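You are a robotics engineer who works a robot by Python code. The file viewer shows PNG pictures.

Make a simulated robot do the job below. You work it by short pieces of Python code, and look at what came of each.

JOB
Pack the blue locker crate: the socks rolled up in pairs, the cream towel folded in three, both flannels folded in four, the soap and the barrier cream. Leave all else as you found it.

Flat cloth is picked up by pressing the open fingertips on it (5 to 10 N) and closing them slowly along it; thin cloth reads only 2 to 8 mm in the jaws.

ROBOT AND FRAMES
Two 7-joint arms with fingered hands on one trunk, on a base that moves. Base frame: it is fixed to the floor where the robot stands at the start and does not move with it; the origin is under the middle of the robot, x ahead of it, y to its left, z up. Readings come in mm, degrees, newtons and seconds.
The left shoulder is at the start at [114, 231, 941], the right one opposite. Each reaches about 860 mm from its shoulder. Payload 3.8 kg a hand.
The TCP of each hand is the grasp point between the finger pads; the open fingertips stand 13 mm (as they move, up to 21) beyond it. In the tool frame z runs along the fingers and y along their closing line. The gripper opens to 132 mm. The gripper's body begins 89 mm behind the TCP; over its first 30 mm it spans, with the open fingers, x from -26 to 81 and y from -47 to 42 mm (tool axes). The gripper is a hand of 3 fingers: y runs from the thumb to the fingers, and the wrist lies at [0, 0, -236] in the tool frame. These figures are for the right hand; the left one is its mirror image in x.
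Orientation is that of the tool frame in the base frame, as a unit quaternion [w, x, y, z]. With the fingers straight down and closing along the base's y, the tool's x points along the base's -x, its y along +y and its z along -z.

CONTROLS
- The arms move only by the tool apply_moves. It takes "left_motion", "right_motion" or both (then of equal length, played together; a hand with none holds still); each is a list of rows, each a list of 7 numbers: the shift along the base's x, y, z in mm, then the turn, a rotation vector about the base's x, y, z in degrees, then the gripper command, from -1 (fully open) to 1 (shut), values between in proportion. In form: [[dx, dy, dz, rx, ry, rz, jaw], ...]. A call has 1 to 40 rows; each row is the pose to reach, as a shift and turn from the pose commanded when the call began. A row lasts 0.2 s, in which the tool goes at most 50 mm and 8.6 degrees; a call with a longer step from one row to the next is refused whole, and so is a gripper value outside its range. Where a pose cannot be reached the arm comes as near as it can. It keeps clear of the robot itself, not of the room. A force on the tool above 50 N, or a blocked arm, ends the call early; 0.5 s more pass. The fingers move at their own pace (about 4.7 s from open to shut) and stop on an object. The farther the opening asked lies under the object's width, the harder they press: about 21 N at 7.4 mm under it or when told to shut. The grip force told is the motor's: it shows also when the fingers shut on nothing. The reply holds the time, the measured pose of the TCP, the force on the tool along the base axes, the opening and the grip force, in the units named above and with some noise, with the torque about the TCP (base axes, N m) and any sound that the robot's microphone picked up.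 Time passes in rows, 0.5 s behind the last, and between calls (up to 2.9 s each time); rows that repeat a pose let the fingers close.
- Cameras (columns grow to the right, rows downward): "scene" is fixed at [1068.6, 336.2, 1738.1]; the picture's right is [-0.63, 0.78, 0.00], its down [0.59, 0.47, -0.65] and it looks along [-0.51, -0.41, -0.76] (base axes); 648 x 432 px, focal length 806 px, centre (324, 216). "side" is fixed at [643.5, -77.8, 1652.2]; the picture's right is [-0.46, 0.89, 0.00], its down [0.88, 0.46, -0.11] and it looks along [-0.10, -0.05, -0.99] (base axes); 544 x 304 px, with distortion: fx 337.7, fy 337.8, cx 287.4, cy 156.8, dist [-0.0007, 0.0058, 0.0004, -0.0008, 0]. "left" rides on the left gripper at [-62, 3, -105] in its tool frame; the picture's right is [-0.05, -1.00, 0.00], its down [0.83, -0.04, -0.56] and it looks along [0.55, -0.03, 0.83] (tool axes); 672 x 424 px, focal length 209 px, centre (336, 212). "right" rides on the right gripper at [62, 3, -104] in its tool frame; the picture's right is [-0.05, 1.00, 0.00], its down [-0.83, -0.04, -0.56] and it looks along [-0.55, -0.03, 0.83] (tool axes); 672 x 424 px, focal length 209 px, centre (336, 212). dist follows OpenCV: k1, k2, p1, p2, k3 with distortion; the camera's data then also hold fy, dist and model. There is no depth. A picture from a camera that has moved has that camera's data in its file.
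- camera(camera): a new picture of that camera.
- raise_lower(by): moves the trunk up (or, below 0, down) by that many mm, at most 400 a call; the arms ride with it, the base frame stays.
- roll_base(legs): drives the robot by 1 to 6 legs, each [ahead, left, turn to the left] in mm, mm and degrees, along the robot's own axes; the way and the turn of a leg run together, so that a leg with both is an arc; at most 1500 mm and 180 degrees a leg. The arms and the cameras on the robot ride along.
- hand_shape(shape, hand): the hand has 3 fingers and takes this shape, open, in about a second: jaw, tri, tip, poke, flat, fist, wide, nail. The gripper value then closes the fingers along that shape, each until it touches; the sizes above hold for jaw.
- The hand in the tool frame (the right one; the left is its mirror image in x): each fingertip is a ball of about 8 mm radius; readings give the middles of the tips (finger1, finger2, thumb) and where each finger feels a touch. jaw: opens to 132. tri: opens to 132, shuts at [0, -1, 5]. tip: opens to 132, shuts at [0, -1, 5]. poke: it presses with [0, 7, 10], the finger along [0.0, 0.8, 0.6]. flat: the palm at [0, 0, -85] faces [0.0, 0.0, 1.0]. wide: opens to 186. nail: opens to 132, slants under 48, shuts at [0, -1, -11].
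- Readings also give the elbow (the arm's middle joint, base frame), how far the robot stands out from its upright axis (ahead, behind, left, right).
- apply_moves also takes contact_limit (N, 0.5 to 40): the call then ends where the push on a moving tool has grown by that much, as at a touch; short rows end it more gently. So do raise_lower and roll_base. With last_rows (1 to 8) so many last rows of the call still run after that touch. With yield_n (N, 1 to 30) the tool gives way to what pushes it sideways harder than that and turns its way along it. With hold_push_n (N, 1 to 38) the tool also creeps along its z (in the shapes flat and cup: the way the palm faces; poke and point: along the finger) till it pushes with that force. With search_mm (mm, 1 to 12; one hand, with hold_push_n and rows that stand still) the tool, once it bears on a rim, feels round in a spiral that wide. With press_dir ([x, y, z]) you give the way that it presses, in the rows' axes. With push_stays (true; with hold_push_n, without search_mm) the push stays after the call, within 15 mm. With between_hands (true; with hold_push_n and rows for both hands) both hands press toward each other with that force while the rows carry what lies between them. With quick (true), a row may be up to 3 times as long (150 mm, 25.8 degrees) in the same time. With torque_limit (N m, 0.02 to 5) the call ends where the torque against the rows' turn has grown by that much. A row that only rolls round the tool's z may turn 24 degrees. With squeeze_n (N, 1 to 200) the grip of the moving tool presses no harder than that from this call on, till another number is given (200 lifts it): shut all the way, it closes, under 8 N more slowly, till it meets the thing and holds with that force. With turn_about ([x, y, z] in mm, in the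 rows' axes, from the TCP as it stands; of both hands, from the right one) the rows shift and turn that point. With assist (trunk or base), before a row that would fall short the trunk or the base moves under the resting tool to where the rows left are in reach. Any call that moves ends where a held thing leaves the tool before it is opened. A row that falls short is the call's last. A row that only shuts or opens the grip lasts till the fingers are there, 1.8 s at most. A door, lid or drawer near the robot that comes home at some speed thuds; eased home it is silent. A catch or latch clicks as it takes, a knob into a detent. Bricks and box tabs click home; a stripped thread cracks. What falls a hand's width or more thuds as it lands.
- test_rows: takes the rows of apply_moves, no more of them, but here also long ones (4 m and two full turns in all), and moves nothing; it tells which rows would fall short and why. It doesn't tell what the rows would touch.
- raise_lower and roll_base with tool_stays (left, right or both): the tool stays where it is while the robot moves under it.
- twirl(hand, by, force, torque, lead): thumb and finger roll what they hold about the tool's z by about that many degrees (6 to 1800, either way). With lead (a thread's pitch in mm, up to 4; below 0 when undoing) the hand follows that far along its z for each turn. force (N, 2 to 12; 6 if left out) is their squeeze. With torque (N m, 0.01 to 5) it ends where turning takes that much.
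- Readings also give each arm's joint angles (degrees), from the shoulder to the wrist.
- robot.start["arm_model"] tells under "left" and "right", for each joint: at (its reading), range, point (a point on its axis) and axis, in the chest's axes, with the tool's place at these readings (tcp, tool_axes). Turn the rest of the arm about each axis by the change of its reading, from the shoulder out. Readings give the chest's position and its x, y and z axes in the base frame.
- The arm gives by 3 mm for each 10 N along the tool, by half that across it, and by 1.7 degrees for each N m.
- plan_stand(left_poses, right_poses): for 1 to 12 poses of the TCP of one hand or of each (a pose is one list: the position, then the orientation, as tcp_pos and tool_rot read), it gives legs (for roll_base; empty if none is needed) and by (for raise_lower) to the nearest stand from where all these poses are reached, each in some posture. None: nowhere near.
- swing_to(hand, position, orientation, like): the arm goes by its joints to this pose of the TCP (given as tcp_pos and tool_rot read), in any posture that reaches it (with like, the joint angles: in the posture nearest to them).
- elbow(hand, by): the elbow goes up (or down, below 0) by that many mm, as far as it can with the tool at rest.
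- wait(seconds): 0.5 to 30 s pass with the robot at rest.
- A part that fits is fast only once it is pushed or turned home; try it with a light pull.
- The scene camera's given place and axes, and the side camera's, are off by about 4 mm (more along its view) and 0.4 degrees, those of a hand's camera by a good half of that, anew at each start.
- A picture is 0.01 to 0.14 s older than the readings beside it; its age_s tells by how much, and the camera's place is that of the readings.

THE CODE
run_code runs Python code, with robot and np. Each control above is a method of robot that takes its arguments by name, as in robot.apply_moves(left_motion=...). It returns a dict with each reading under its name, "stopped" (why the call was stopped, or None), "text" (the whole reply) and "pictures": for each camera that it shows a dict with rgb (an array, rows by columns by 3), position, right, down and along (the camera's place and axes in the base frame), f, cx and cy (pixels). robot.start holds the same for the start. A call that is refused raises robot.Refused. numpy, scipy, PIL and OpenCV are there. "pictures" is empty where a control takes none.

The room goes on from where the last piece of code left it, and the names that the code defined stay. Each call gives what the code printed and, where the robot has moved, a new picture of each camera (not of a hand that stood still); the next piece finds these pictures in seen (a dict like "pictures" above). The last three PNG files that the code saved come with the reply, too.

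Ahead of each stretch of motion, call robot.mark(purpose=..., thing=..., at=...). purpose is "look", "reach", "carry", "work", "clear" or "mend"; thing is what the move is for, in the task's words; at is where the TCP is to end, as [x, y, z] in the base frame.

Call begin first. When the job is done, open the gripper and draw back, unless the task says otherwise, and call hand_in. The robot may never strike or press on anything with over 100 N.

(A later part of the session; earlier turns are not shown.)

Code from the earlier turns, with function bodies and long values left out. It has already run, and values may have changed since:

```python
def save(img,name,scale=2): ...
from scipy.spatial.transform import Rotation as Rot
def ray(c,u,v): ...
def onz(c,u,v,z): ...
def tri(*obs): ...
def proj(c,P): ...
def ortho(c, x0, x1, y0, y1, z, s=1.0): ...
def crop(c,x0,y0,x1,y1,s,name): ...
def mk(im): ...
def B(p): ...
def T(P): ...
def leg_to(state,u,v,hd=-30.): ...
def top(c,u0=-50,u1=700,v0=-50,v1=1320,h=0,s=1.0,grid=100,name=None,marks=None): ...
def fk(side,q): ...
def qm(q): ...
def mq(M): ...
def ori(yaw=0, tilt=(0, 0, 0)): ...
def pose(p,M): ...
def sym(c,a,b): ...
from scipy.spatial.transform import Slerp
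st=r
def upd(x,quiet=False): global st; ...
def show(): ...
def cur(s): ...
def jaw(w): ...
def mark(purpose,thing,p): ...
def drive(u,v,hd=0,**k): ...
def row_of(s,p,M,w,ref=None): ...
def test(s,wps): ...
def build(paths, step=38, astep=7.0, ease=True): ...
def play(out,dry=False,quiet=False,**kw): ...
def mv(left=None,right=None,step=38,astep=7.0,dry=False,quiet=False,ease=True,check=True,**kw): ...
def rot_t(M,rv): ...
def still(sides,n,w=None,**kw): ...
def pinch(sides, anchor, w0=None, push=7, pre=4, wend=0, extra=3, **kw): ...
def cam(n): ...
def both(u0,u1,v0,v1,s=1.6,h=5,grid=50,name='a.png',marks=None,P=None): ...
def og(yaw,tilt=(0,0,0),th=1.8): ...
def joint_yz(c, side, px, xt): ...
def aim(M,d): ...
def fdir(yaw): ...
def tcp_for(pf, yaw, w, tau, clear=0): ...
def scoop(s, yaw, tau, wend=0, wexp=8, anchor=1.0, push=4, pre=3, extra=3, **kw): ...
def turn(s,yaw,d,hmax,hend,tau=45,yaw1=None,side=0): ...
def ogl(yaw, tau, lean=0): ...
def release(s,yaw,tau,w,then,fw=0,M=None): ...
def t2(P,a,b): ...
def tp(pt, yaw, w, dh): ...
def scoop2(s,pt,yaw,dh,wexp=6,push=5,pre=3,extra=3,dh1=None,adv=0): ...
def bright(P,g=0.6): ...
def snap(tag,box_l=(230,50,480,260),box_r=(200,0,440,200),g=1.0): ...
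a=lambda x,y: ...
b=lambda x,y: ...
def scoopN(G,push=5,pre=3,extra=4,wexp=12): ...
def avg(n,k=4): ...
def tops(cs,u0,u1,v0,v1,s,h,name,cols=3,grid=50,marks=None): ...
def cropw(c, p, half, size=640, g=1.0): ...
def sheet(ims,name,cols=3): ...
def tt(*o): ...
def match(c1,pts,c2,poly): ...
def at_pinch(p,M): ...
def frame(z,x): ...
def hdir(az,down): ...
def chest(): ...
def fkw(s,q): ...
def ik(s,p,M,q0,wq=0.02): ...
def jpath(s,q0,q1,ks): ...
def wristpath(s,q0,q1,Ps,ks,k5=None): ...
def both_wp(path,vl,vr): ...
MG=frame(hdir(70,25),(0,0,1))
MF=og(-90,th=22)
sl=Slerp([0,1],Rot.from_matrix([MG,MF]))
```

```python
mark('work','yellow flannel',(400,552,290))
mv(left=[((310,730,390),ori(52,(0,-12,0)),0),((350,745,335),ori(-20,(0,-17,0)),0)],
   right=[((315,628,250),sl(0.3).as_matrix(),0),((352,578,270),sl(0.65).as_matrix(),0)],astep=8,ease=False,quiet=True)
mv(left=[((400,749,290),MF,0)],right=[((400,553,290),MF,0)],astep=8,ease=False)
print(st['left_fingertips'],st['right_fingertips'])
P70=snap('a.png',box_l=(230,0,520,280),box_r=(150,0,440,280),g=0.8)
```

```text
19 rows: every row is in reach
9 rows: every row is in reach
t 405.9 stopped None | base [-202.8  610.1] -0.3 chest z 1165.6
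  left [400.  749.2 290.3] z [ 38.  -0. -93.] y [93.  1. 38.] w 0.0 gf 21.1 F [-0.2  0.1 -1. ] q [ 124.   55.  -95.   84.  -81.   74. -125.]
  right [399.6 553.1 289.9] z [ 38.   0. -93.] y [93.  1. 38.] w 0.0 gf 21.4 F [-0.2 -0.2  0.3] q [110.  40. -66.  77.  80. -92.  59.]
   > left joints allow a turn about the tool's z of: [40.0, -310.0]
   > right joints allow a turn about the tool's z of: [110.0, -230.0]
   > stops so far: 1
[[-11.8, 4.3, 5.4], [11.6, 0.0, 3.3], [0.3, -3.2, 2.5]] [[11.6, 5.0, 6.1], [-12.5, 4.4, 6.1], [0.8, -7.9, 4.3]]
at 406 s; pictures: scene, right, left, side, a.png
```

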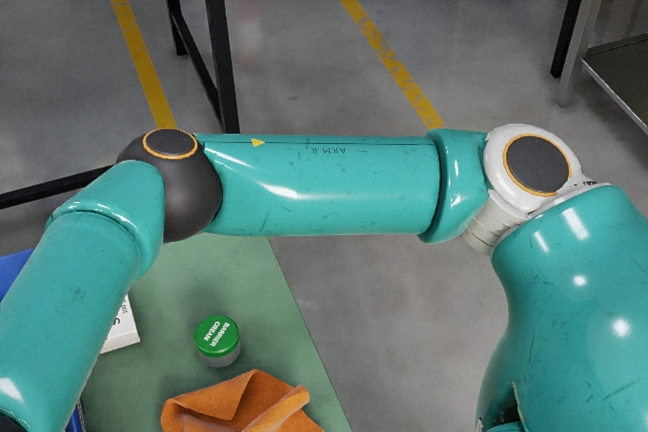

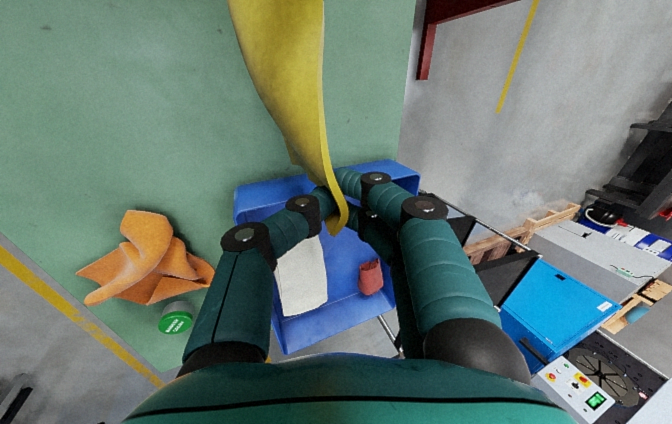

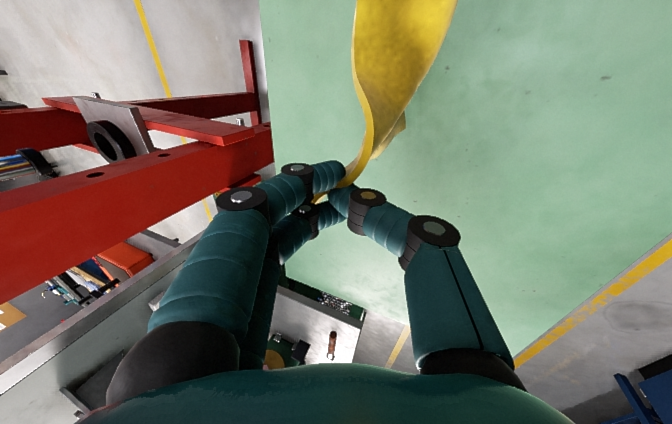

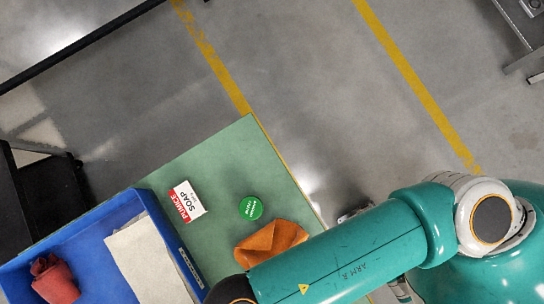

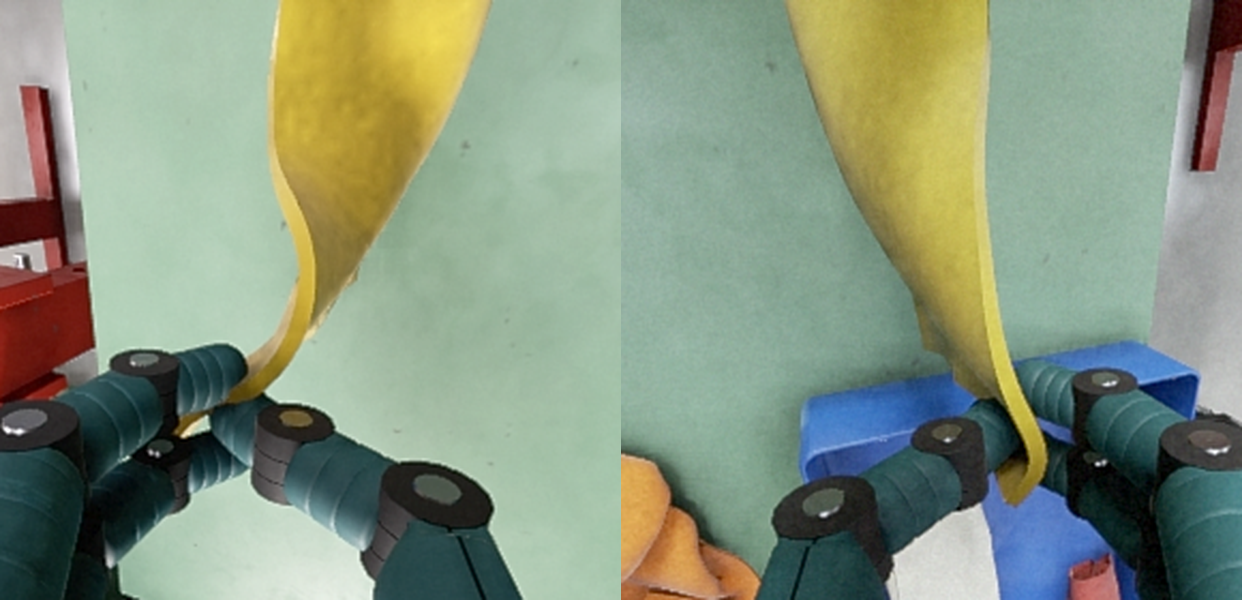

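```python
mark('work','yellow flannel',(195,750,105))
path=[(372,228,18),(312,168,12),(250,124,6),(195,106,0)]
mv(left=[((u,751,h),og(-90,th=t),0) for u,h,t in path],right=[((u,552,h),og(-90,th=t),0) for u,h,t in path],step=24)
P71={n:avg(n) for n in('left','right')}
both(100,400,480,830,s=2.4,h=7,P=P71,name='b.png');
```

```text
13 rows: every row is in reach
t 409.6 stopped None | base [-202.9  610.1] -0.3 chest z 1165.7
  left [195.  750.7 105.7] z [  -1.    0. -100.] y [100.   0.  -1.] w 0.0 gf 21.9 F [-0.1  0.2 -1. ] q [ 112.   61. -101.  119.  -81.   67. -103.]
  right [195.6 552.  105.7] z [  -0.   -0. -100.] y [100.  -0.  -0.] w 0.0 gf 20.7 F [-0.1 -0.5  0.3] q [ 90.  44. -69. 112.  87. -91.  85.]
   > left joints allow a turn about the tool's z of: [70.0, -290.0]
   > right joints allow a turn about the tool's z of: [90.0, -250.0]
   > stops so far: 1
at 410 s; pictures: scene, right, left, side, b.png
```

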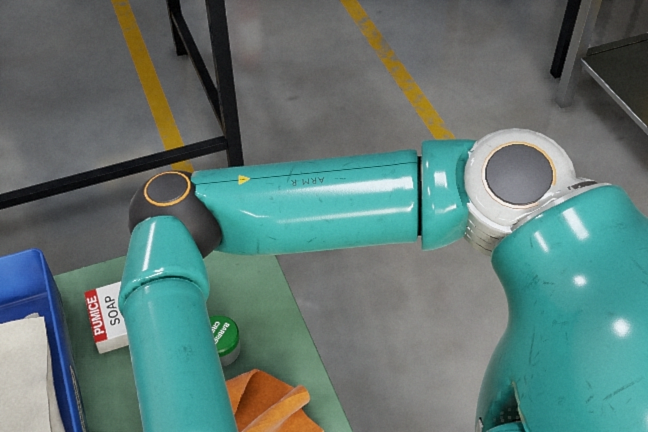

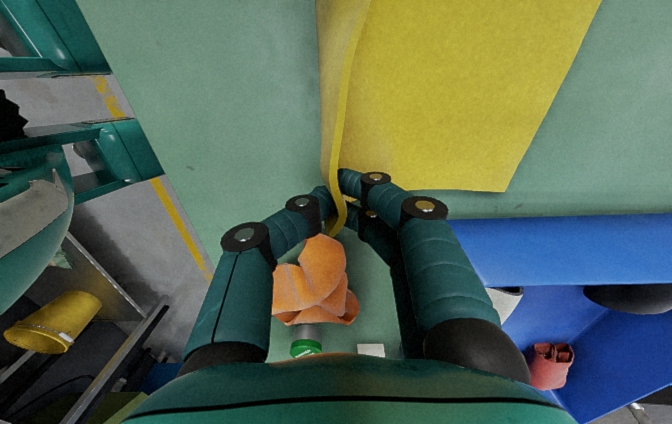

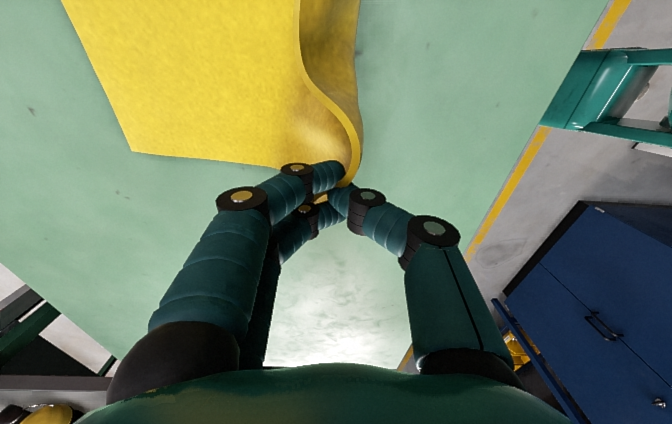

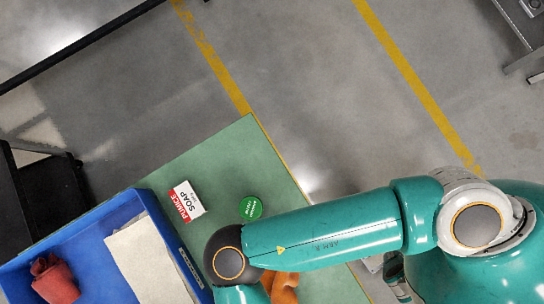

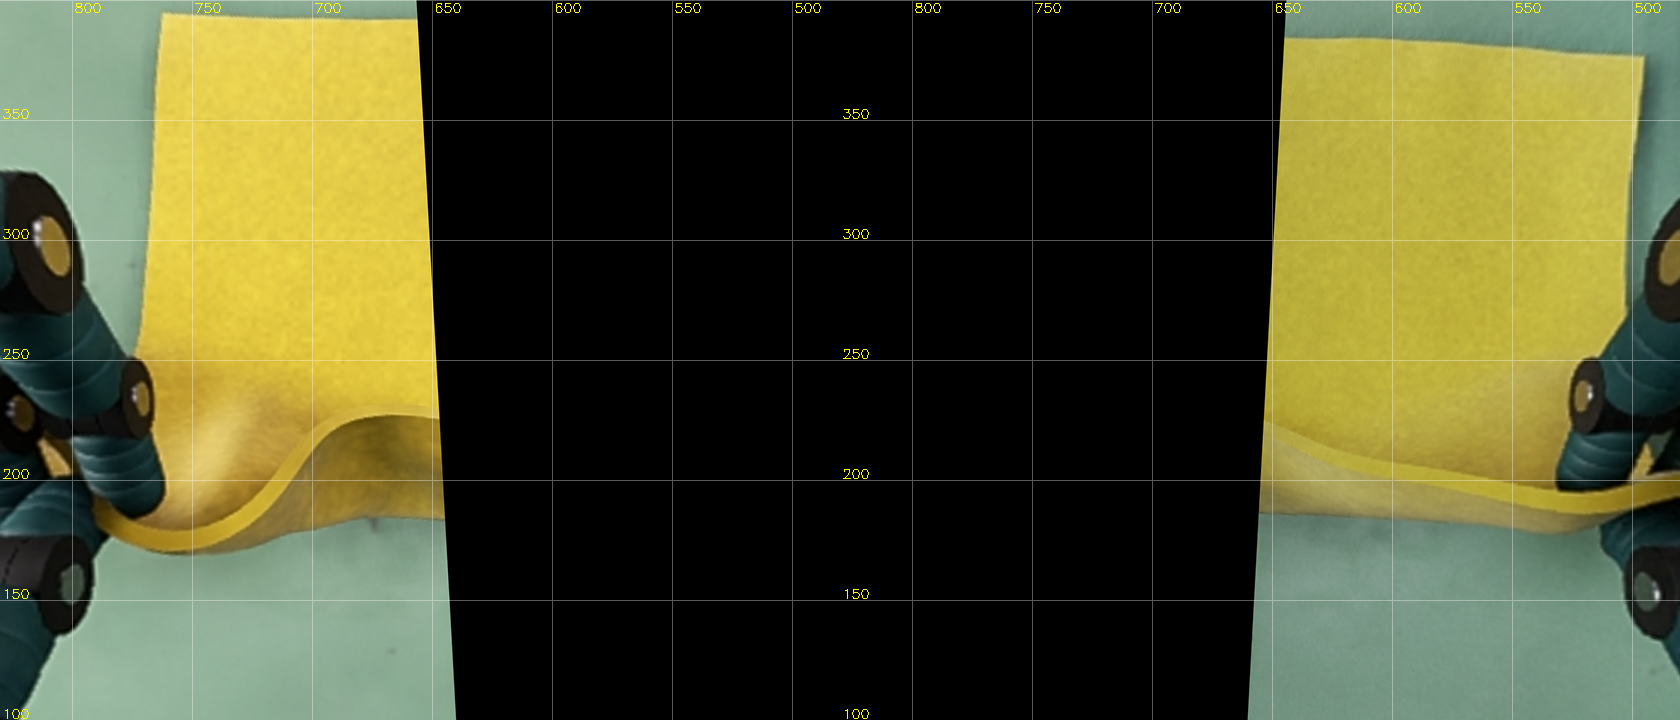

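```python
mark('work','yellow flannel',(360,517,32))
drive(-150,590)
Lp=[(292,737,98,-10),(335,737,72,-18),(362,736,45,-22)]
Rp=[(282,523,98,-10),(322,519,72,-18),(347,517,45,-22)]
mv(left=[(p[:3],og(-93,th=p[3]),0) for p in Lp],right=[(p[:3],og(-93,th=p[3]),0) for p in Rp],step=16)
P72={n:avg(n) for n in('left','right')}
print(st['left_fingertips'],st['right_fingertips'])
both(200,450,460,810,s=2.6,h=7,P=P72,name='b.png');
```

```text
t 410.9 stopped None | base [-150.5  589.1] 0.0 chest z 1165.5
  left [247.4 732.3 105. ] z [  -1.    0. -100.] y [100.   1.  -1.] w 0.0 gf 20.6 F [-0.1 -0.2 -1.2] q [ 112.   61. -101.  119.  -81.   67. -103.]
  right [248.9 533.2 104.7] z [  -1.   -0. -100.] y [100.   0.  -1.] w 0.0 gf 21.1 F [-0.1 -0.5 -0.3] q [ 90.  44. -69. 112.  87. -91.  85.]
   > stops so far: 1
10 rows: every row is in reach
t 413.7 stopped None | base [-150.4  589. ] 0.0 chest z 1165.6
  left [360.1 736.3  45.6] z [-37.   2. -93.] y [ 93.  -5. -37.] w 0.0 gf 21.4 F [-0.4  0.  -1. ] q [  99.   37.  -97.   59.  -62.   88. -146.]
  right [345.6 517.4  45.4] z [-37.   2. -93.] y [ 93.  -5. -37.] w 0.0 gf 20.6 F [-0.4  0.   0.1] q [ 88.  29. -70.  59.  97. -99.  51.]
   > left joints allow a turn about the tool's z of: [20.0, -330.0]
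   > right joints allow a turn about the tool's z of: [120.0, -220.0]
   > stops so far: 1
[[-11.8, 4.3, 5.4], [11.6, 0.0, 3.3], [0.2, -1.8, 2.7]] [[11.6, 5.0, 6.1], [-12.5, 4.4, 6.1], [0.8, -7.9, 4.3]]
at 414 s; pictures: scene, right, left, side, b.png
```

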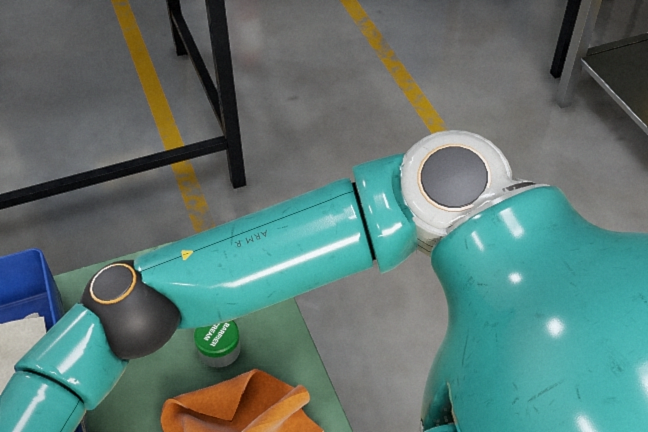

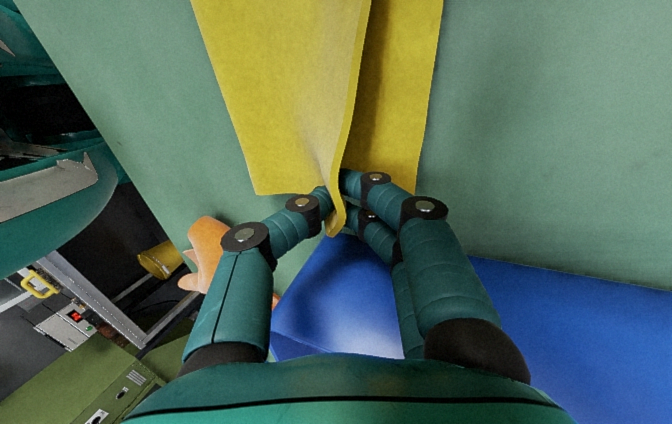

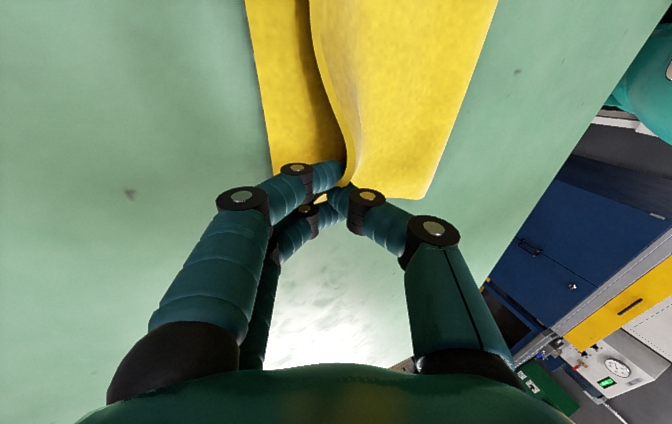

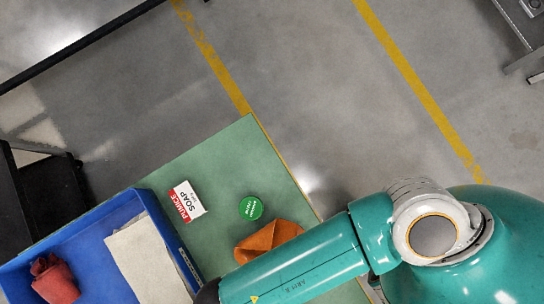

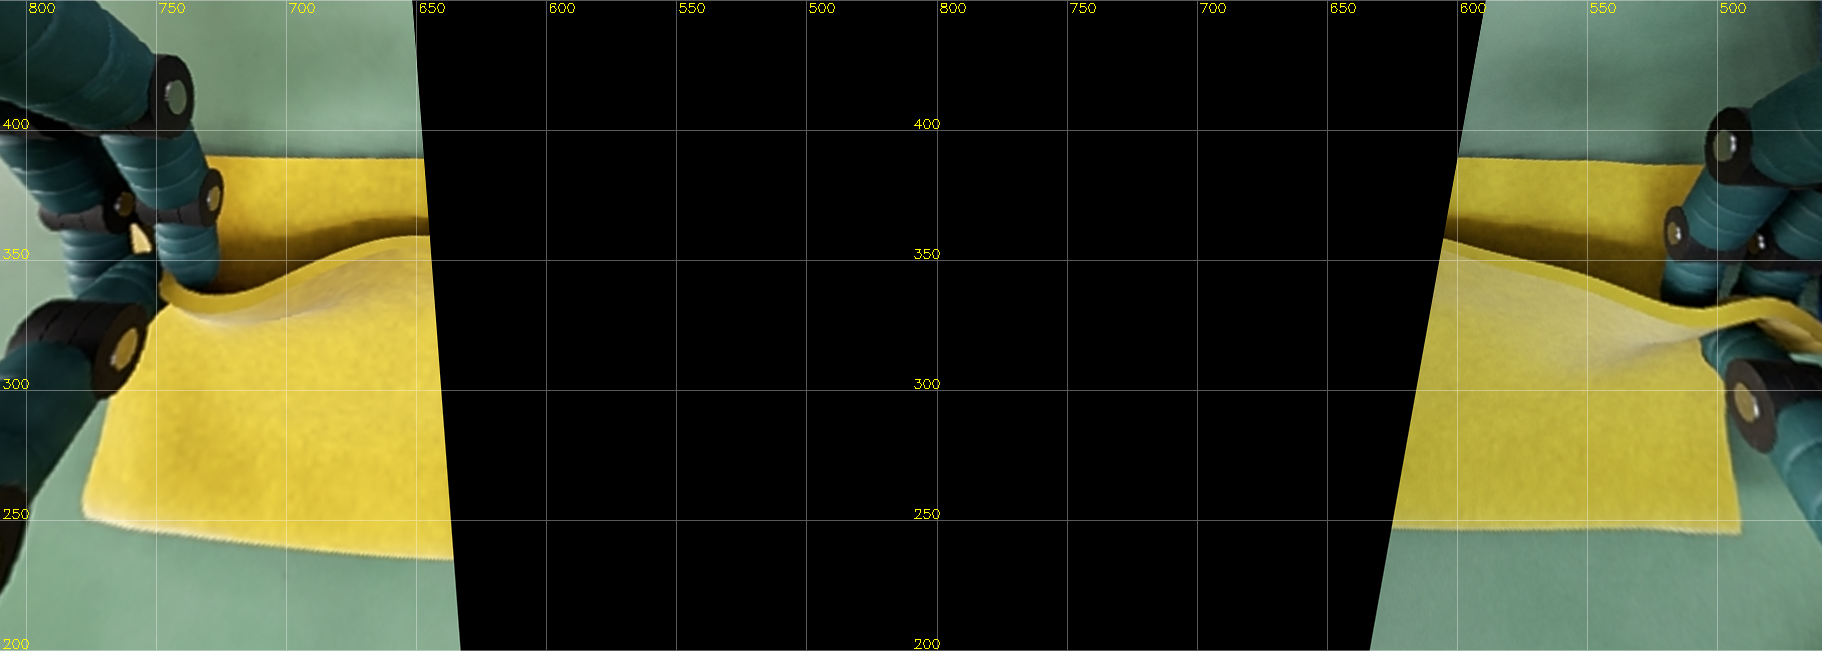

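```python
mark('work','yellow flannel',(368,517,27))
mv(left=[((378,749,27),og(-93,th=-22),0,8)],right=[((368,517,27),og(-93,th=-22),0,8)],quiet=True)
P73={n:avg(n) for n in('left','right')}
print(st['left_fingertips'],st['right_fingertips'])
both(200,450,460,810,s=2.6,h=9,P=P73,name='b.png');
```

```text
5 rows: every row is in reach
[[-11.8, 4.3, 5.4], [11.6, 0.0, 3.3], [0.2, -1.8, 2.7]] [[11.6, 5.0, 6.1], [-12.5, 4.4, 6.1], [0.8, -7.9, 4.3]]
at 415 s; pictures: scene, right, left, side, b.png
```

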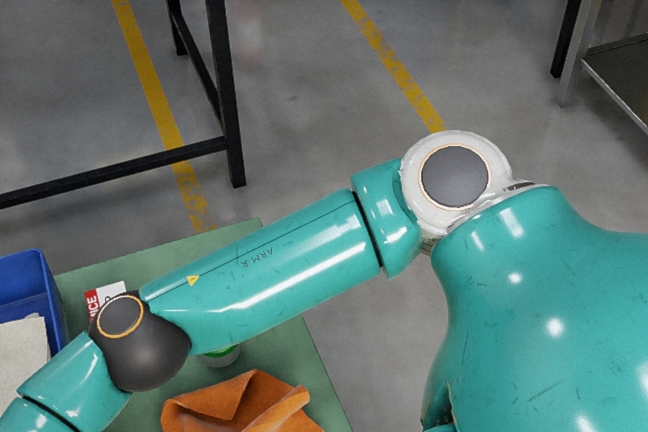

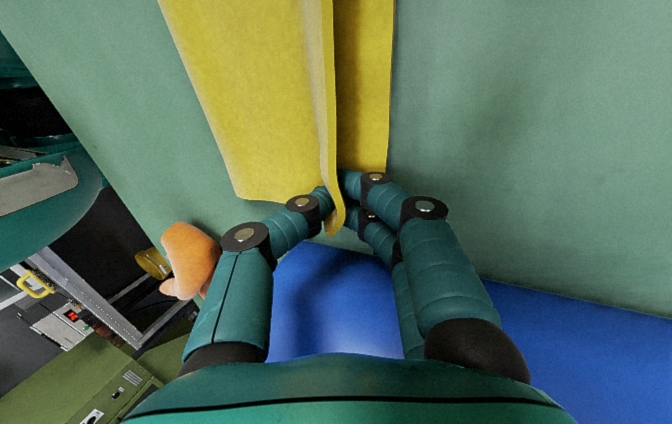

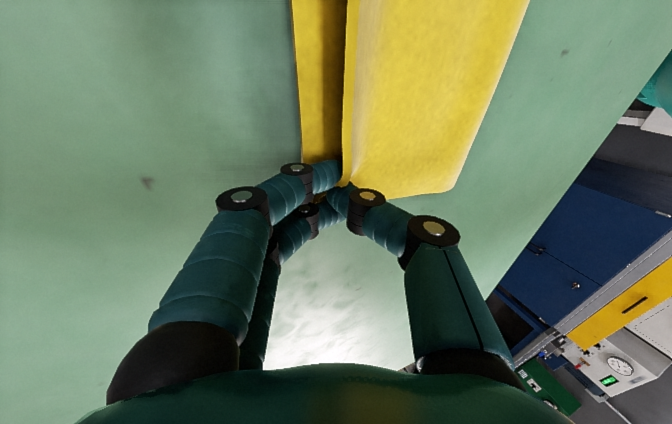

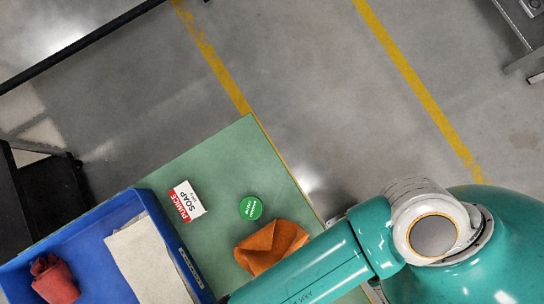

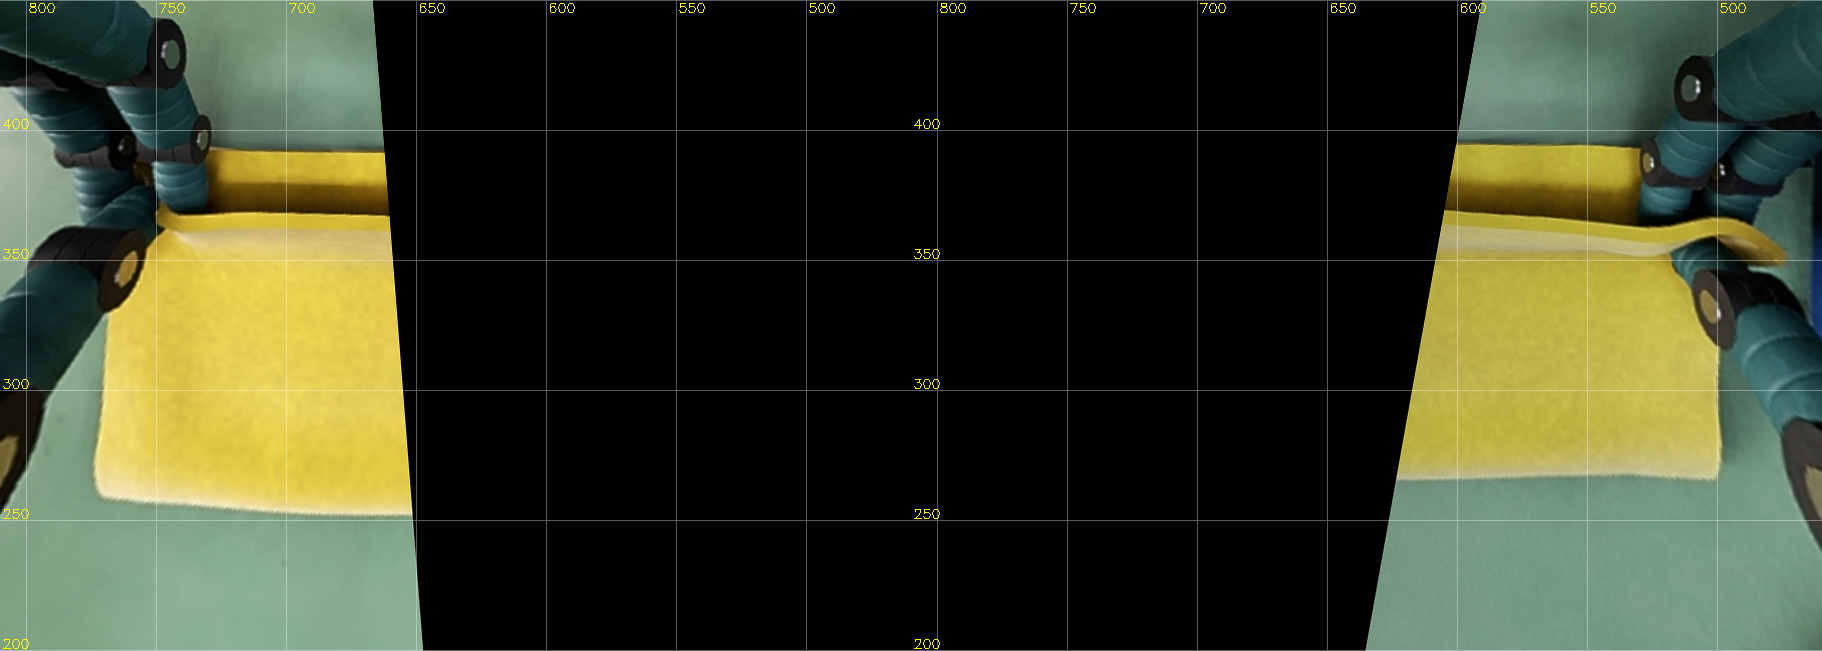

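```python
mark('clear','yellow flannel',(410,749,45))
Mr=og(-93,th=-22)
mv(left=[((379,749,33),Mr,26,1.3),((412,750,42),og(-93,th=-12),26,12)],right=[((369,517,33),Mr,26,1.3),((404,517,42),og(-93,th=-12),26,12)],ease=False,quiet=True)
mark('reach','yellow flannel',(333,760,90))
mv(left=[((405,755,85),og(-75,th=-6),34),((335,760,105),og(-3,th=-6),40)],right=[((398,520,135),og(-93,th=0),30),((335,400,235),rot_t(og(-90,th=8),(45,0,0)),30)])
P74={n:avg(n) for n in('left','right')}
both(230,430,470,810,s=2.6,h=11,P=P74,name='b.png');
```

```text
8 rows: every row is in reach
15 rows: every row is in reach
t 420.6 stopped None | base [-150.4  589. ] 0.0 chest z 1165.3
  left [334.9 759.8 105.5] z [ -1. -10. -99.] y [  5.  99. -10.] w 38.6 gf 0.0 F [-0.   0.1 -0.9] q [ 116.   60. -111.   99.  -67.   59.  -41.]
  right [335.4 399.8 235.8] z [ 14.  70. -70.] y [ 99. -10.  10.] w 30.7 gf 0.0 F [ 0.1 -0.3 -0.3] q [ 64.  79. -38. 103. 121. -66.  38.]
   > left joints allow a turn about the tool's z of: [130.0, -230.0]
   > right joints allow a turn about the tool's z of: [140.0, -220.0]
   > stops so far: 1
at 421 s; pictures: scene, right, left, side, b.png
```

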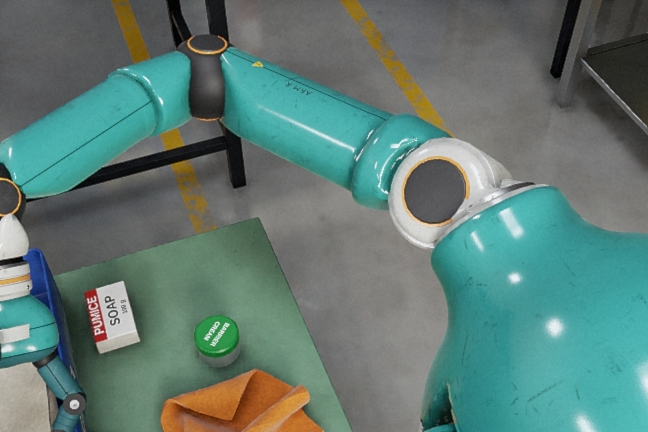

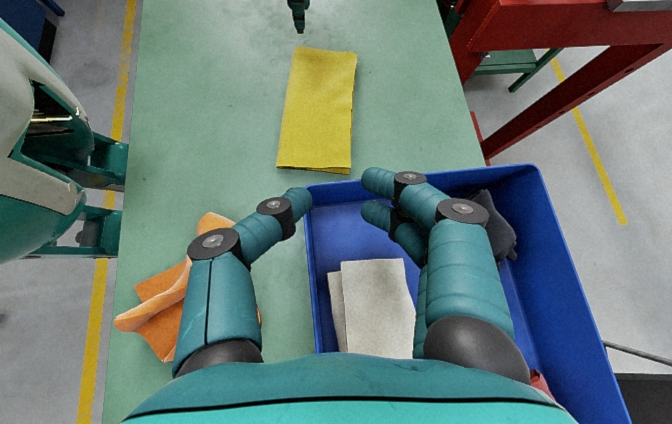

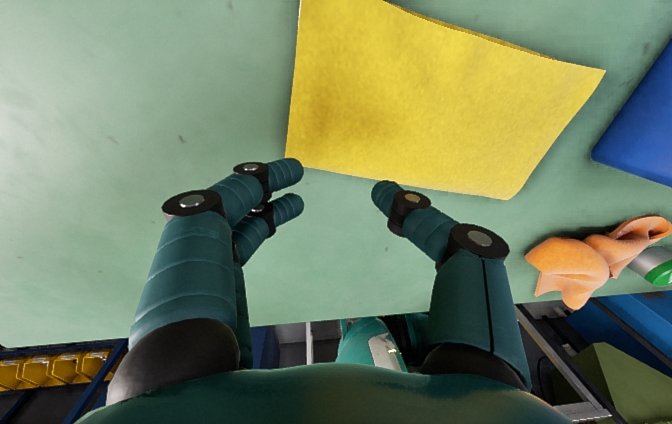

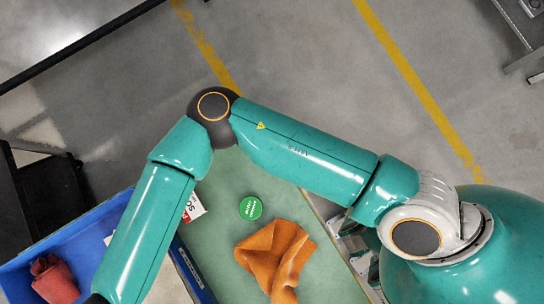

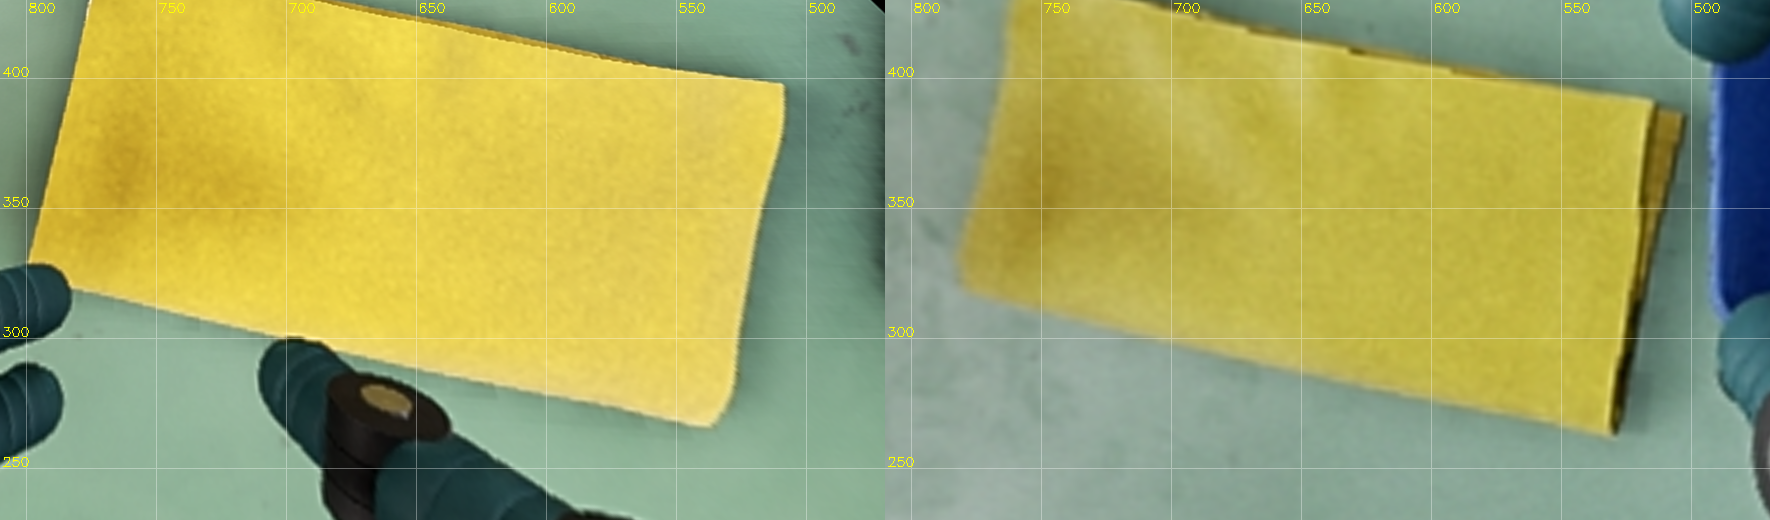

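```python
pt=(376,745); yw=-11.5; p,M,t=tp(pt,yw,42,9); print(p,t)
mark('reach','yellow flannel',p)
mv(left=[(p+[-4,0,34],M,42),(p+[0,0,3],M,42,12)],step=22,quiet=True)
Pa=cam('left')
scoop2('left',pt,yw,9,wexp=8,push=5,extra=4)
P75={n:avg(n) for n in('left','right')}
sheet([cropw(Pa,(380,765,10),85,620),cropw(P75['left'],(380,765,10),85,620),cropw(P75['right'],(375,740,20),100,620)],'a.png',cols=3)
```

```text
[381.9 773.8  19.4] -7.7413659000866915
7 rows: every row is in reach
t 425.6 stopped None | base [-150.4  589. ] 0.0 chest z 1165.4
  left [379.1 758.5  19.5] z [ -6. -32. -95.] y [ 19.  93. -33.] w 0.0 gf 17.8 F [0.4 0.8 3.3] q [  96.   55. -101.   80.  -59.   55.  -71.]
  right [335.3 399.9 235.9] z [ 14.  70. -70.] y [ 99. -10.  10.] w 30.7 gf 0.0 F [-0.1 -0.2  0. ] q [ 64.  79. -38. 103. 121. -66.  38.]
   > left_touch: [[-11.1, 8.3, 15.4], [11.5, 5.6, 15.9], -]
   > left joints allow a turn about the tool's z of: [100.0, -270.0]
   > stops so far: 1
[[-11.6, 9.2, 6.2], [12.0, 5.6, 6.0], [-0.3, -11.9, 5.2]]
at 426 s; pictures: scene, left, side, a.png
```

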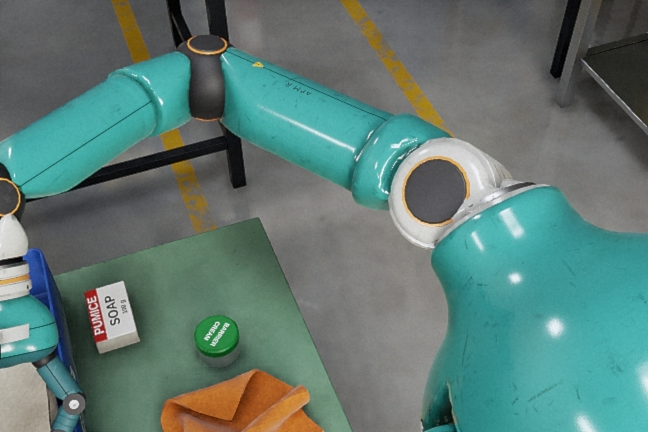

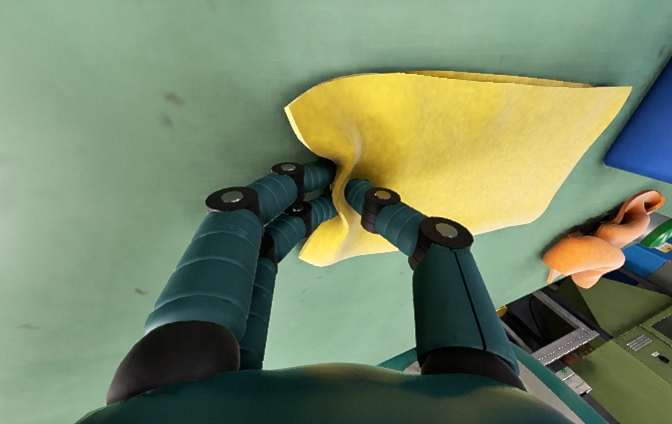

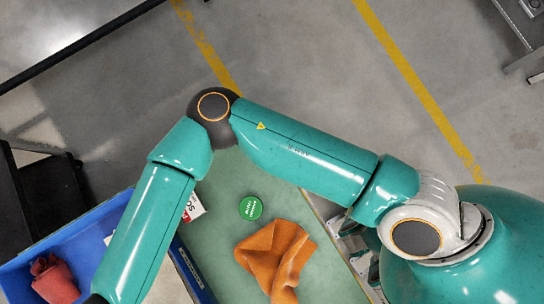

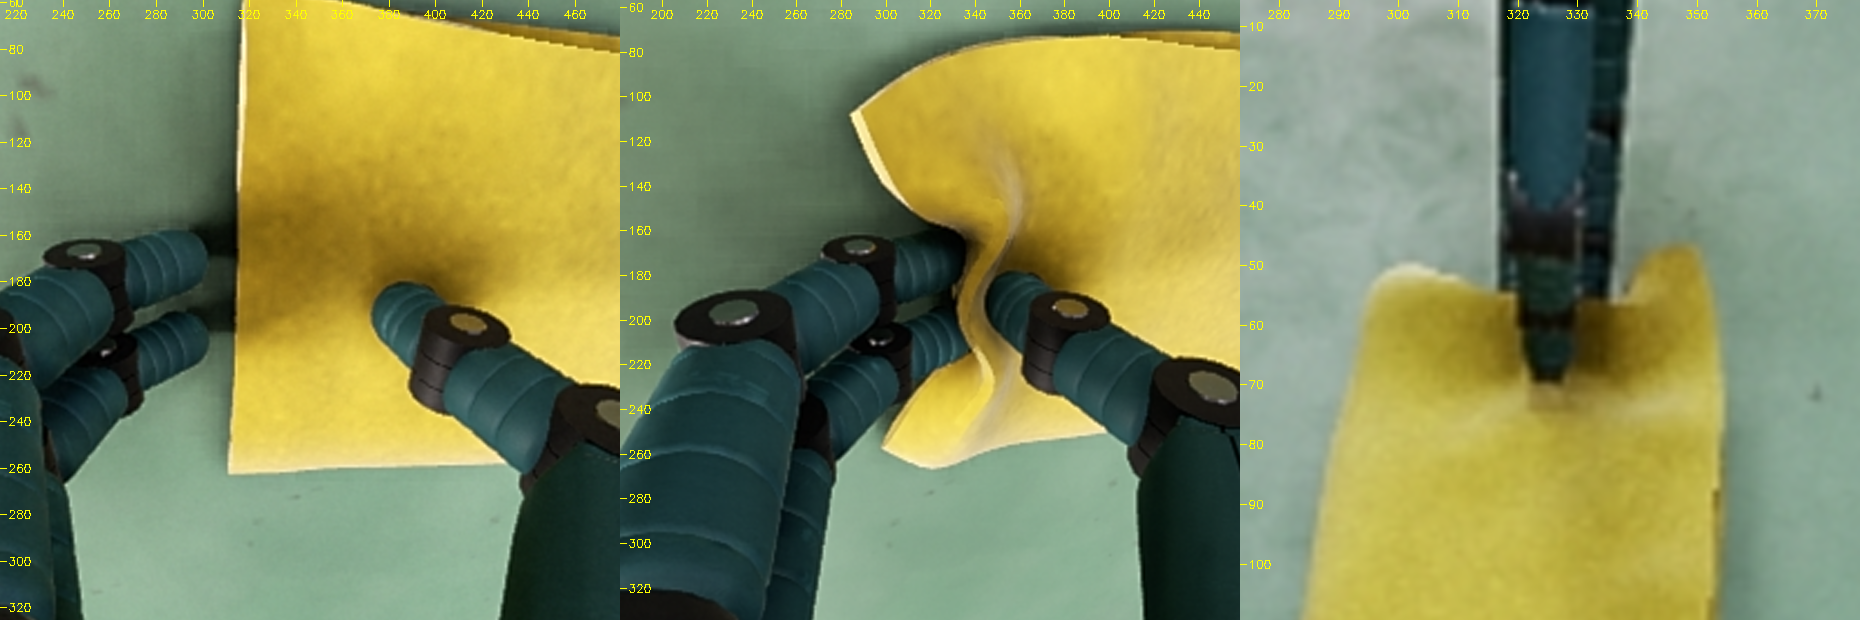

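```python
mark('carry','yellow flannel',(392,640,365))
mv(left=[((376,745,70),og(-10,th=-16),0,18),((365,680,190),og(-6,th=-12),0,28),((380,645,290),og(-2,th=-10),0,26),((392,640,365),og(0,th=-8),0,20)])
print(st['left_fingertips'])
upd(robot.wait(seconds=0.8),quiet=True)
P76=snap('a.png',box_l=(230,0,520,300),box_r=(180,0,470,220),g=0.8)
```

```text
17 rows: every row is in reach
t 429.5 stopped None | base [-150.4  589. ] 0.0 chest z 1164.6
  left [390.7 638.9 362. ] z [ -0. -14. -99.] y [  0.  99. -14.] w 0.0 gf 20.6 F [ 0.   0.  -1.4] q [132.  41. -96.  59. -51.  92. -45.]
  right [335.6 400.  235.7] z [ 14.  70. -70.] y [ 99. -10.  10.] w 30.7 gf 0.0 F [-0.1 -0.5  0.1] q [ 65.  79. -38. 103. 121. -66.  38.]
   > left joints allow a turn about the tool's z of: [130.0, -240.0]
   > stops so far: 1
[[-11.7, 7.0, 6.0], [12.0, 5.6, 6.0], [0.4, -8.8, 4.0]]
at 431 s; pictures: scene, left, side, a.png
```

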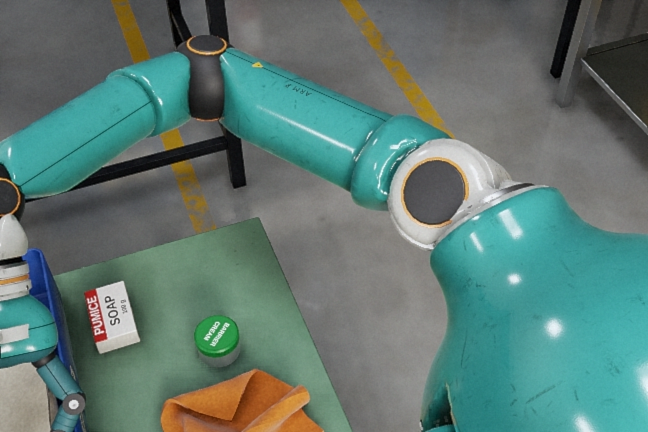

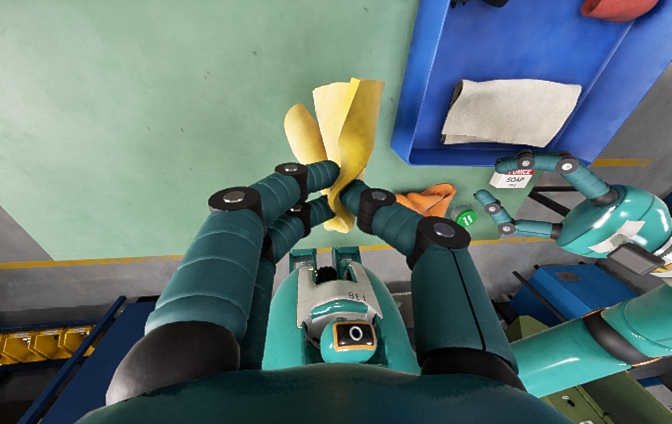

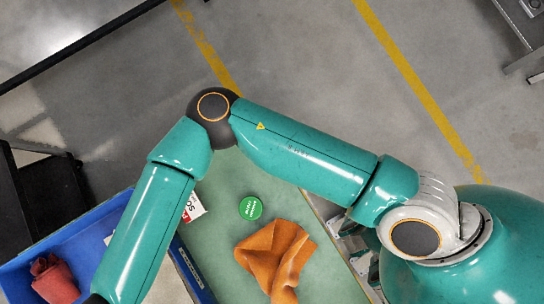

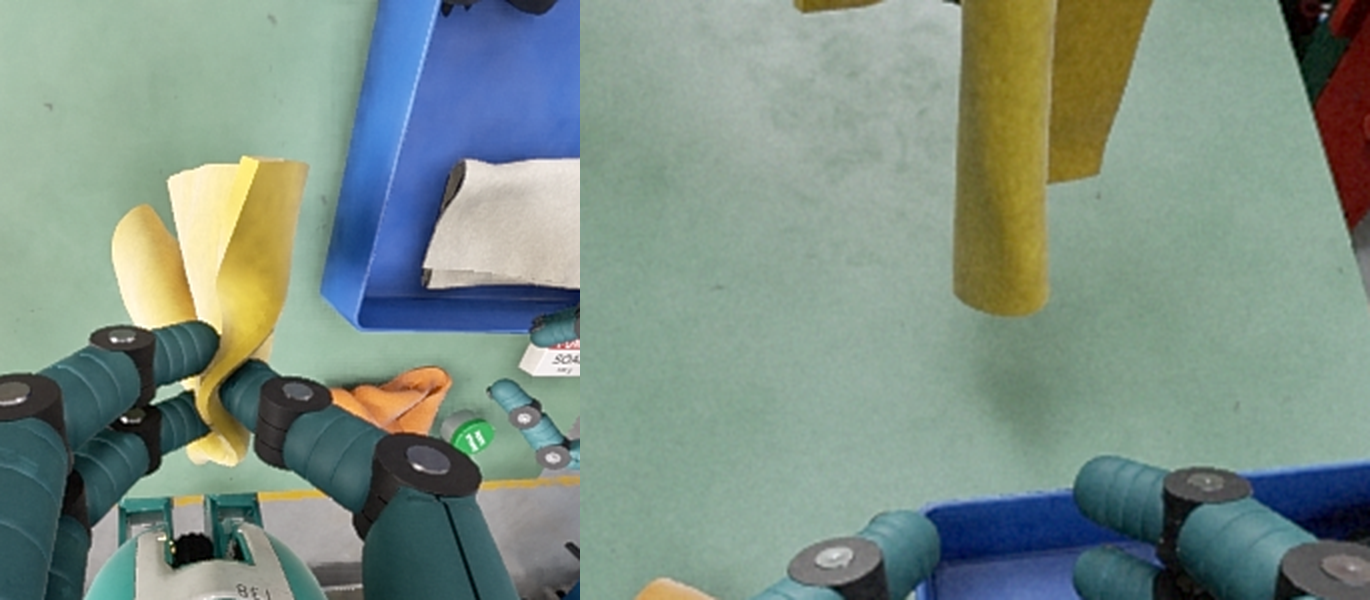

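```python
P76={n:avg(n,3) for n in('left','right')}
crop(P76['left'],270,60,410,250,5,'a.png')
c=dict(P76['right']); c['rgb']=(255*(c['rgb']/255.)**0.7).astype('u1'); crop(c,230,0,430,140,6,'b.png')
cl,cr=P76['left'],P76['right']; print(T(cl['position']),T(cr['position']))
```

```text
[452.7 656.3 465.6] [324.7 369.1 352. ]
at 433 s; pictures: a.png, b.png
```

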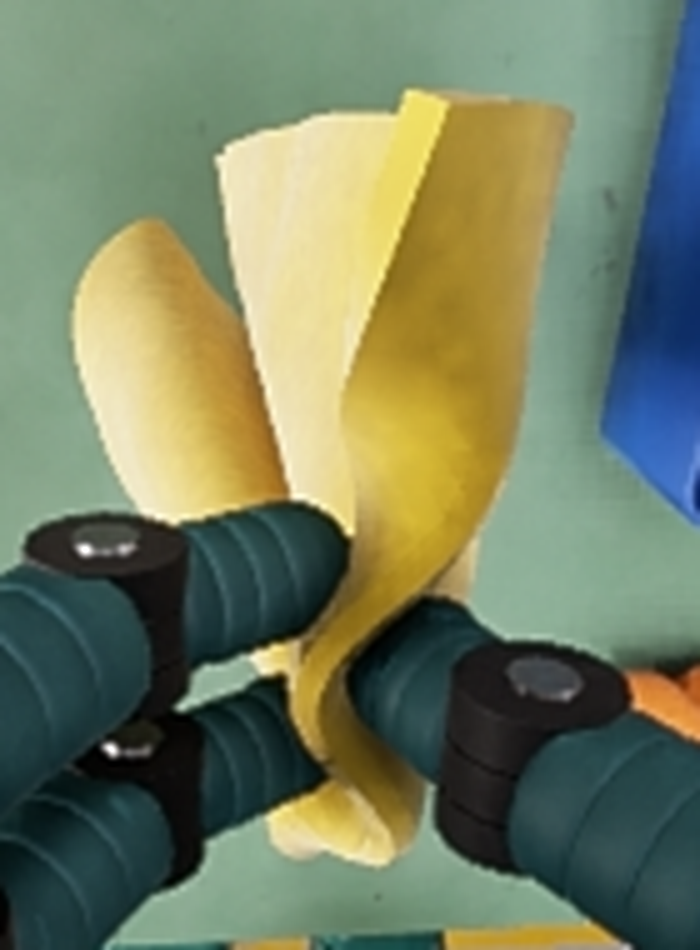

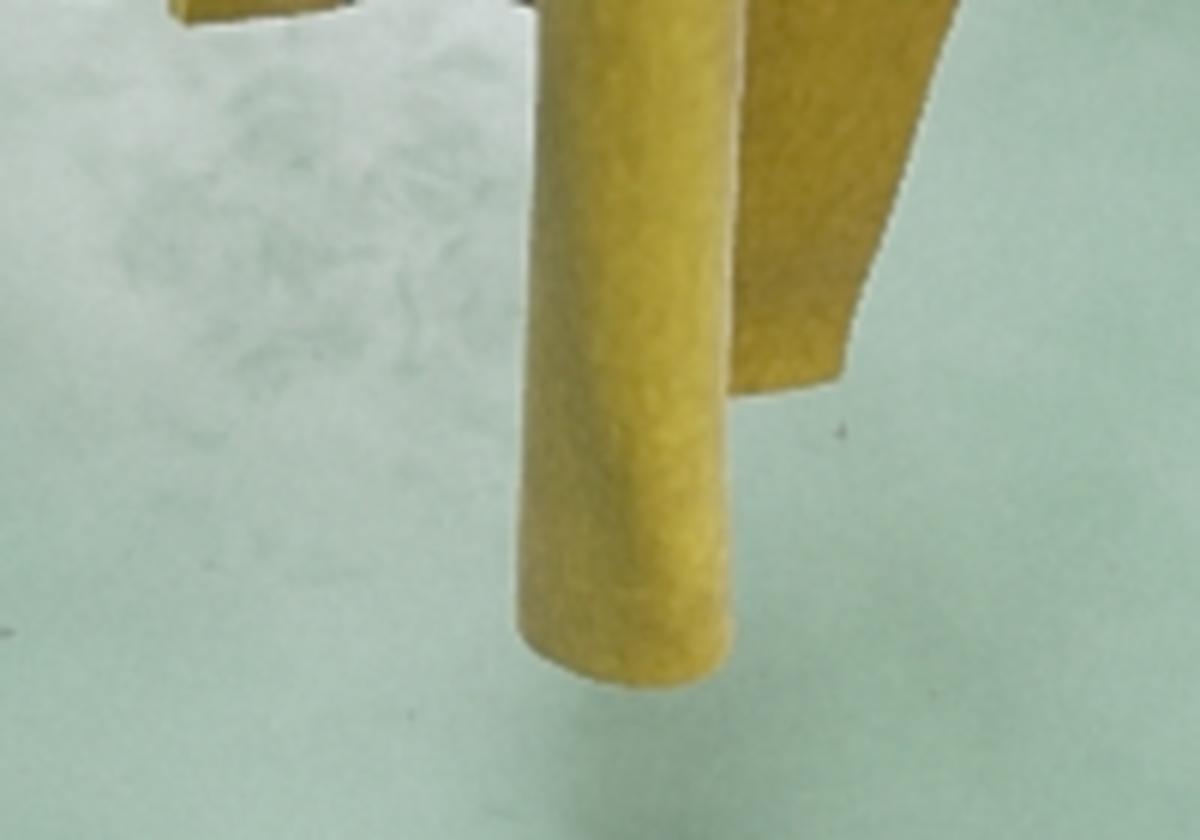

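```python
mark('mend','yellow flannel',(310,540,255))
MG=frame(hdir(82,32),(0,0,1))
mv(left=[((350,745,385),ori(85,(0,-8,0)),0)],right=[((305,515,270),MG,34)],astep=4.5,step=12)
upd(robot.wait(seconds=2.5),quiet=True)
S=[{n:cam(n) for n in('left','right')} for _ in range(2)]
P77=S[-1]
sheet([cropw(s['left'],(330,690,220),130,800) for s in S]+[cropw(s['right'],(330,660,215),130,800,g=0.7) for s in S],'a.png',cols=2)
```

```text
20 rows: every row is in reach
t 437.8 stopped None | base [-150.4  589. ] 0.0 chest z 1166.1
  left [350.3 745.3 384.9] z [ 14.  -1. -99.] y [-99.   8. -14.] w 0.0 gf 21.2 F [-0.  -0.1 -1.6] q [ 148.   58. -115.   84.  -50.   83.   40.]
  right [304.7 515.  269. ] z [ 12.  84. -53.] y [ 99. -14.   0.] w 34.5 gf 0.0 F [-0.1 -0.6 -0.1] q [ 67.  71. -39. 113. 118. -53.  56.]
   > left joints allow a turn about the tool's z of: [220.0, -150.0]
   > right joints allow a turn about the tool's z of: [150.0, -230.0]
   > stops so far: 1
at 441 s; pictures: scene, right, left, side, a.png
```

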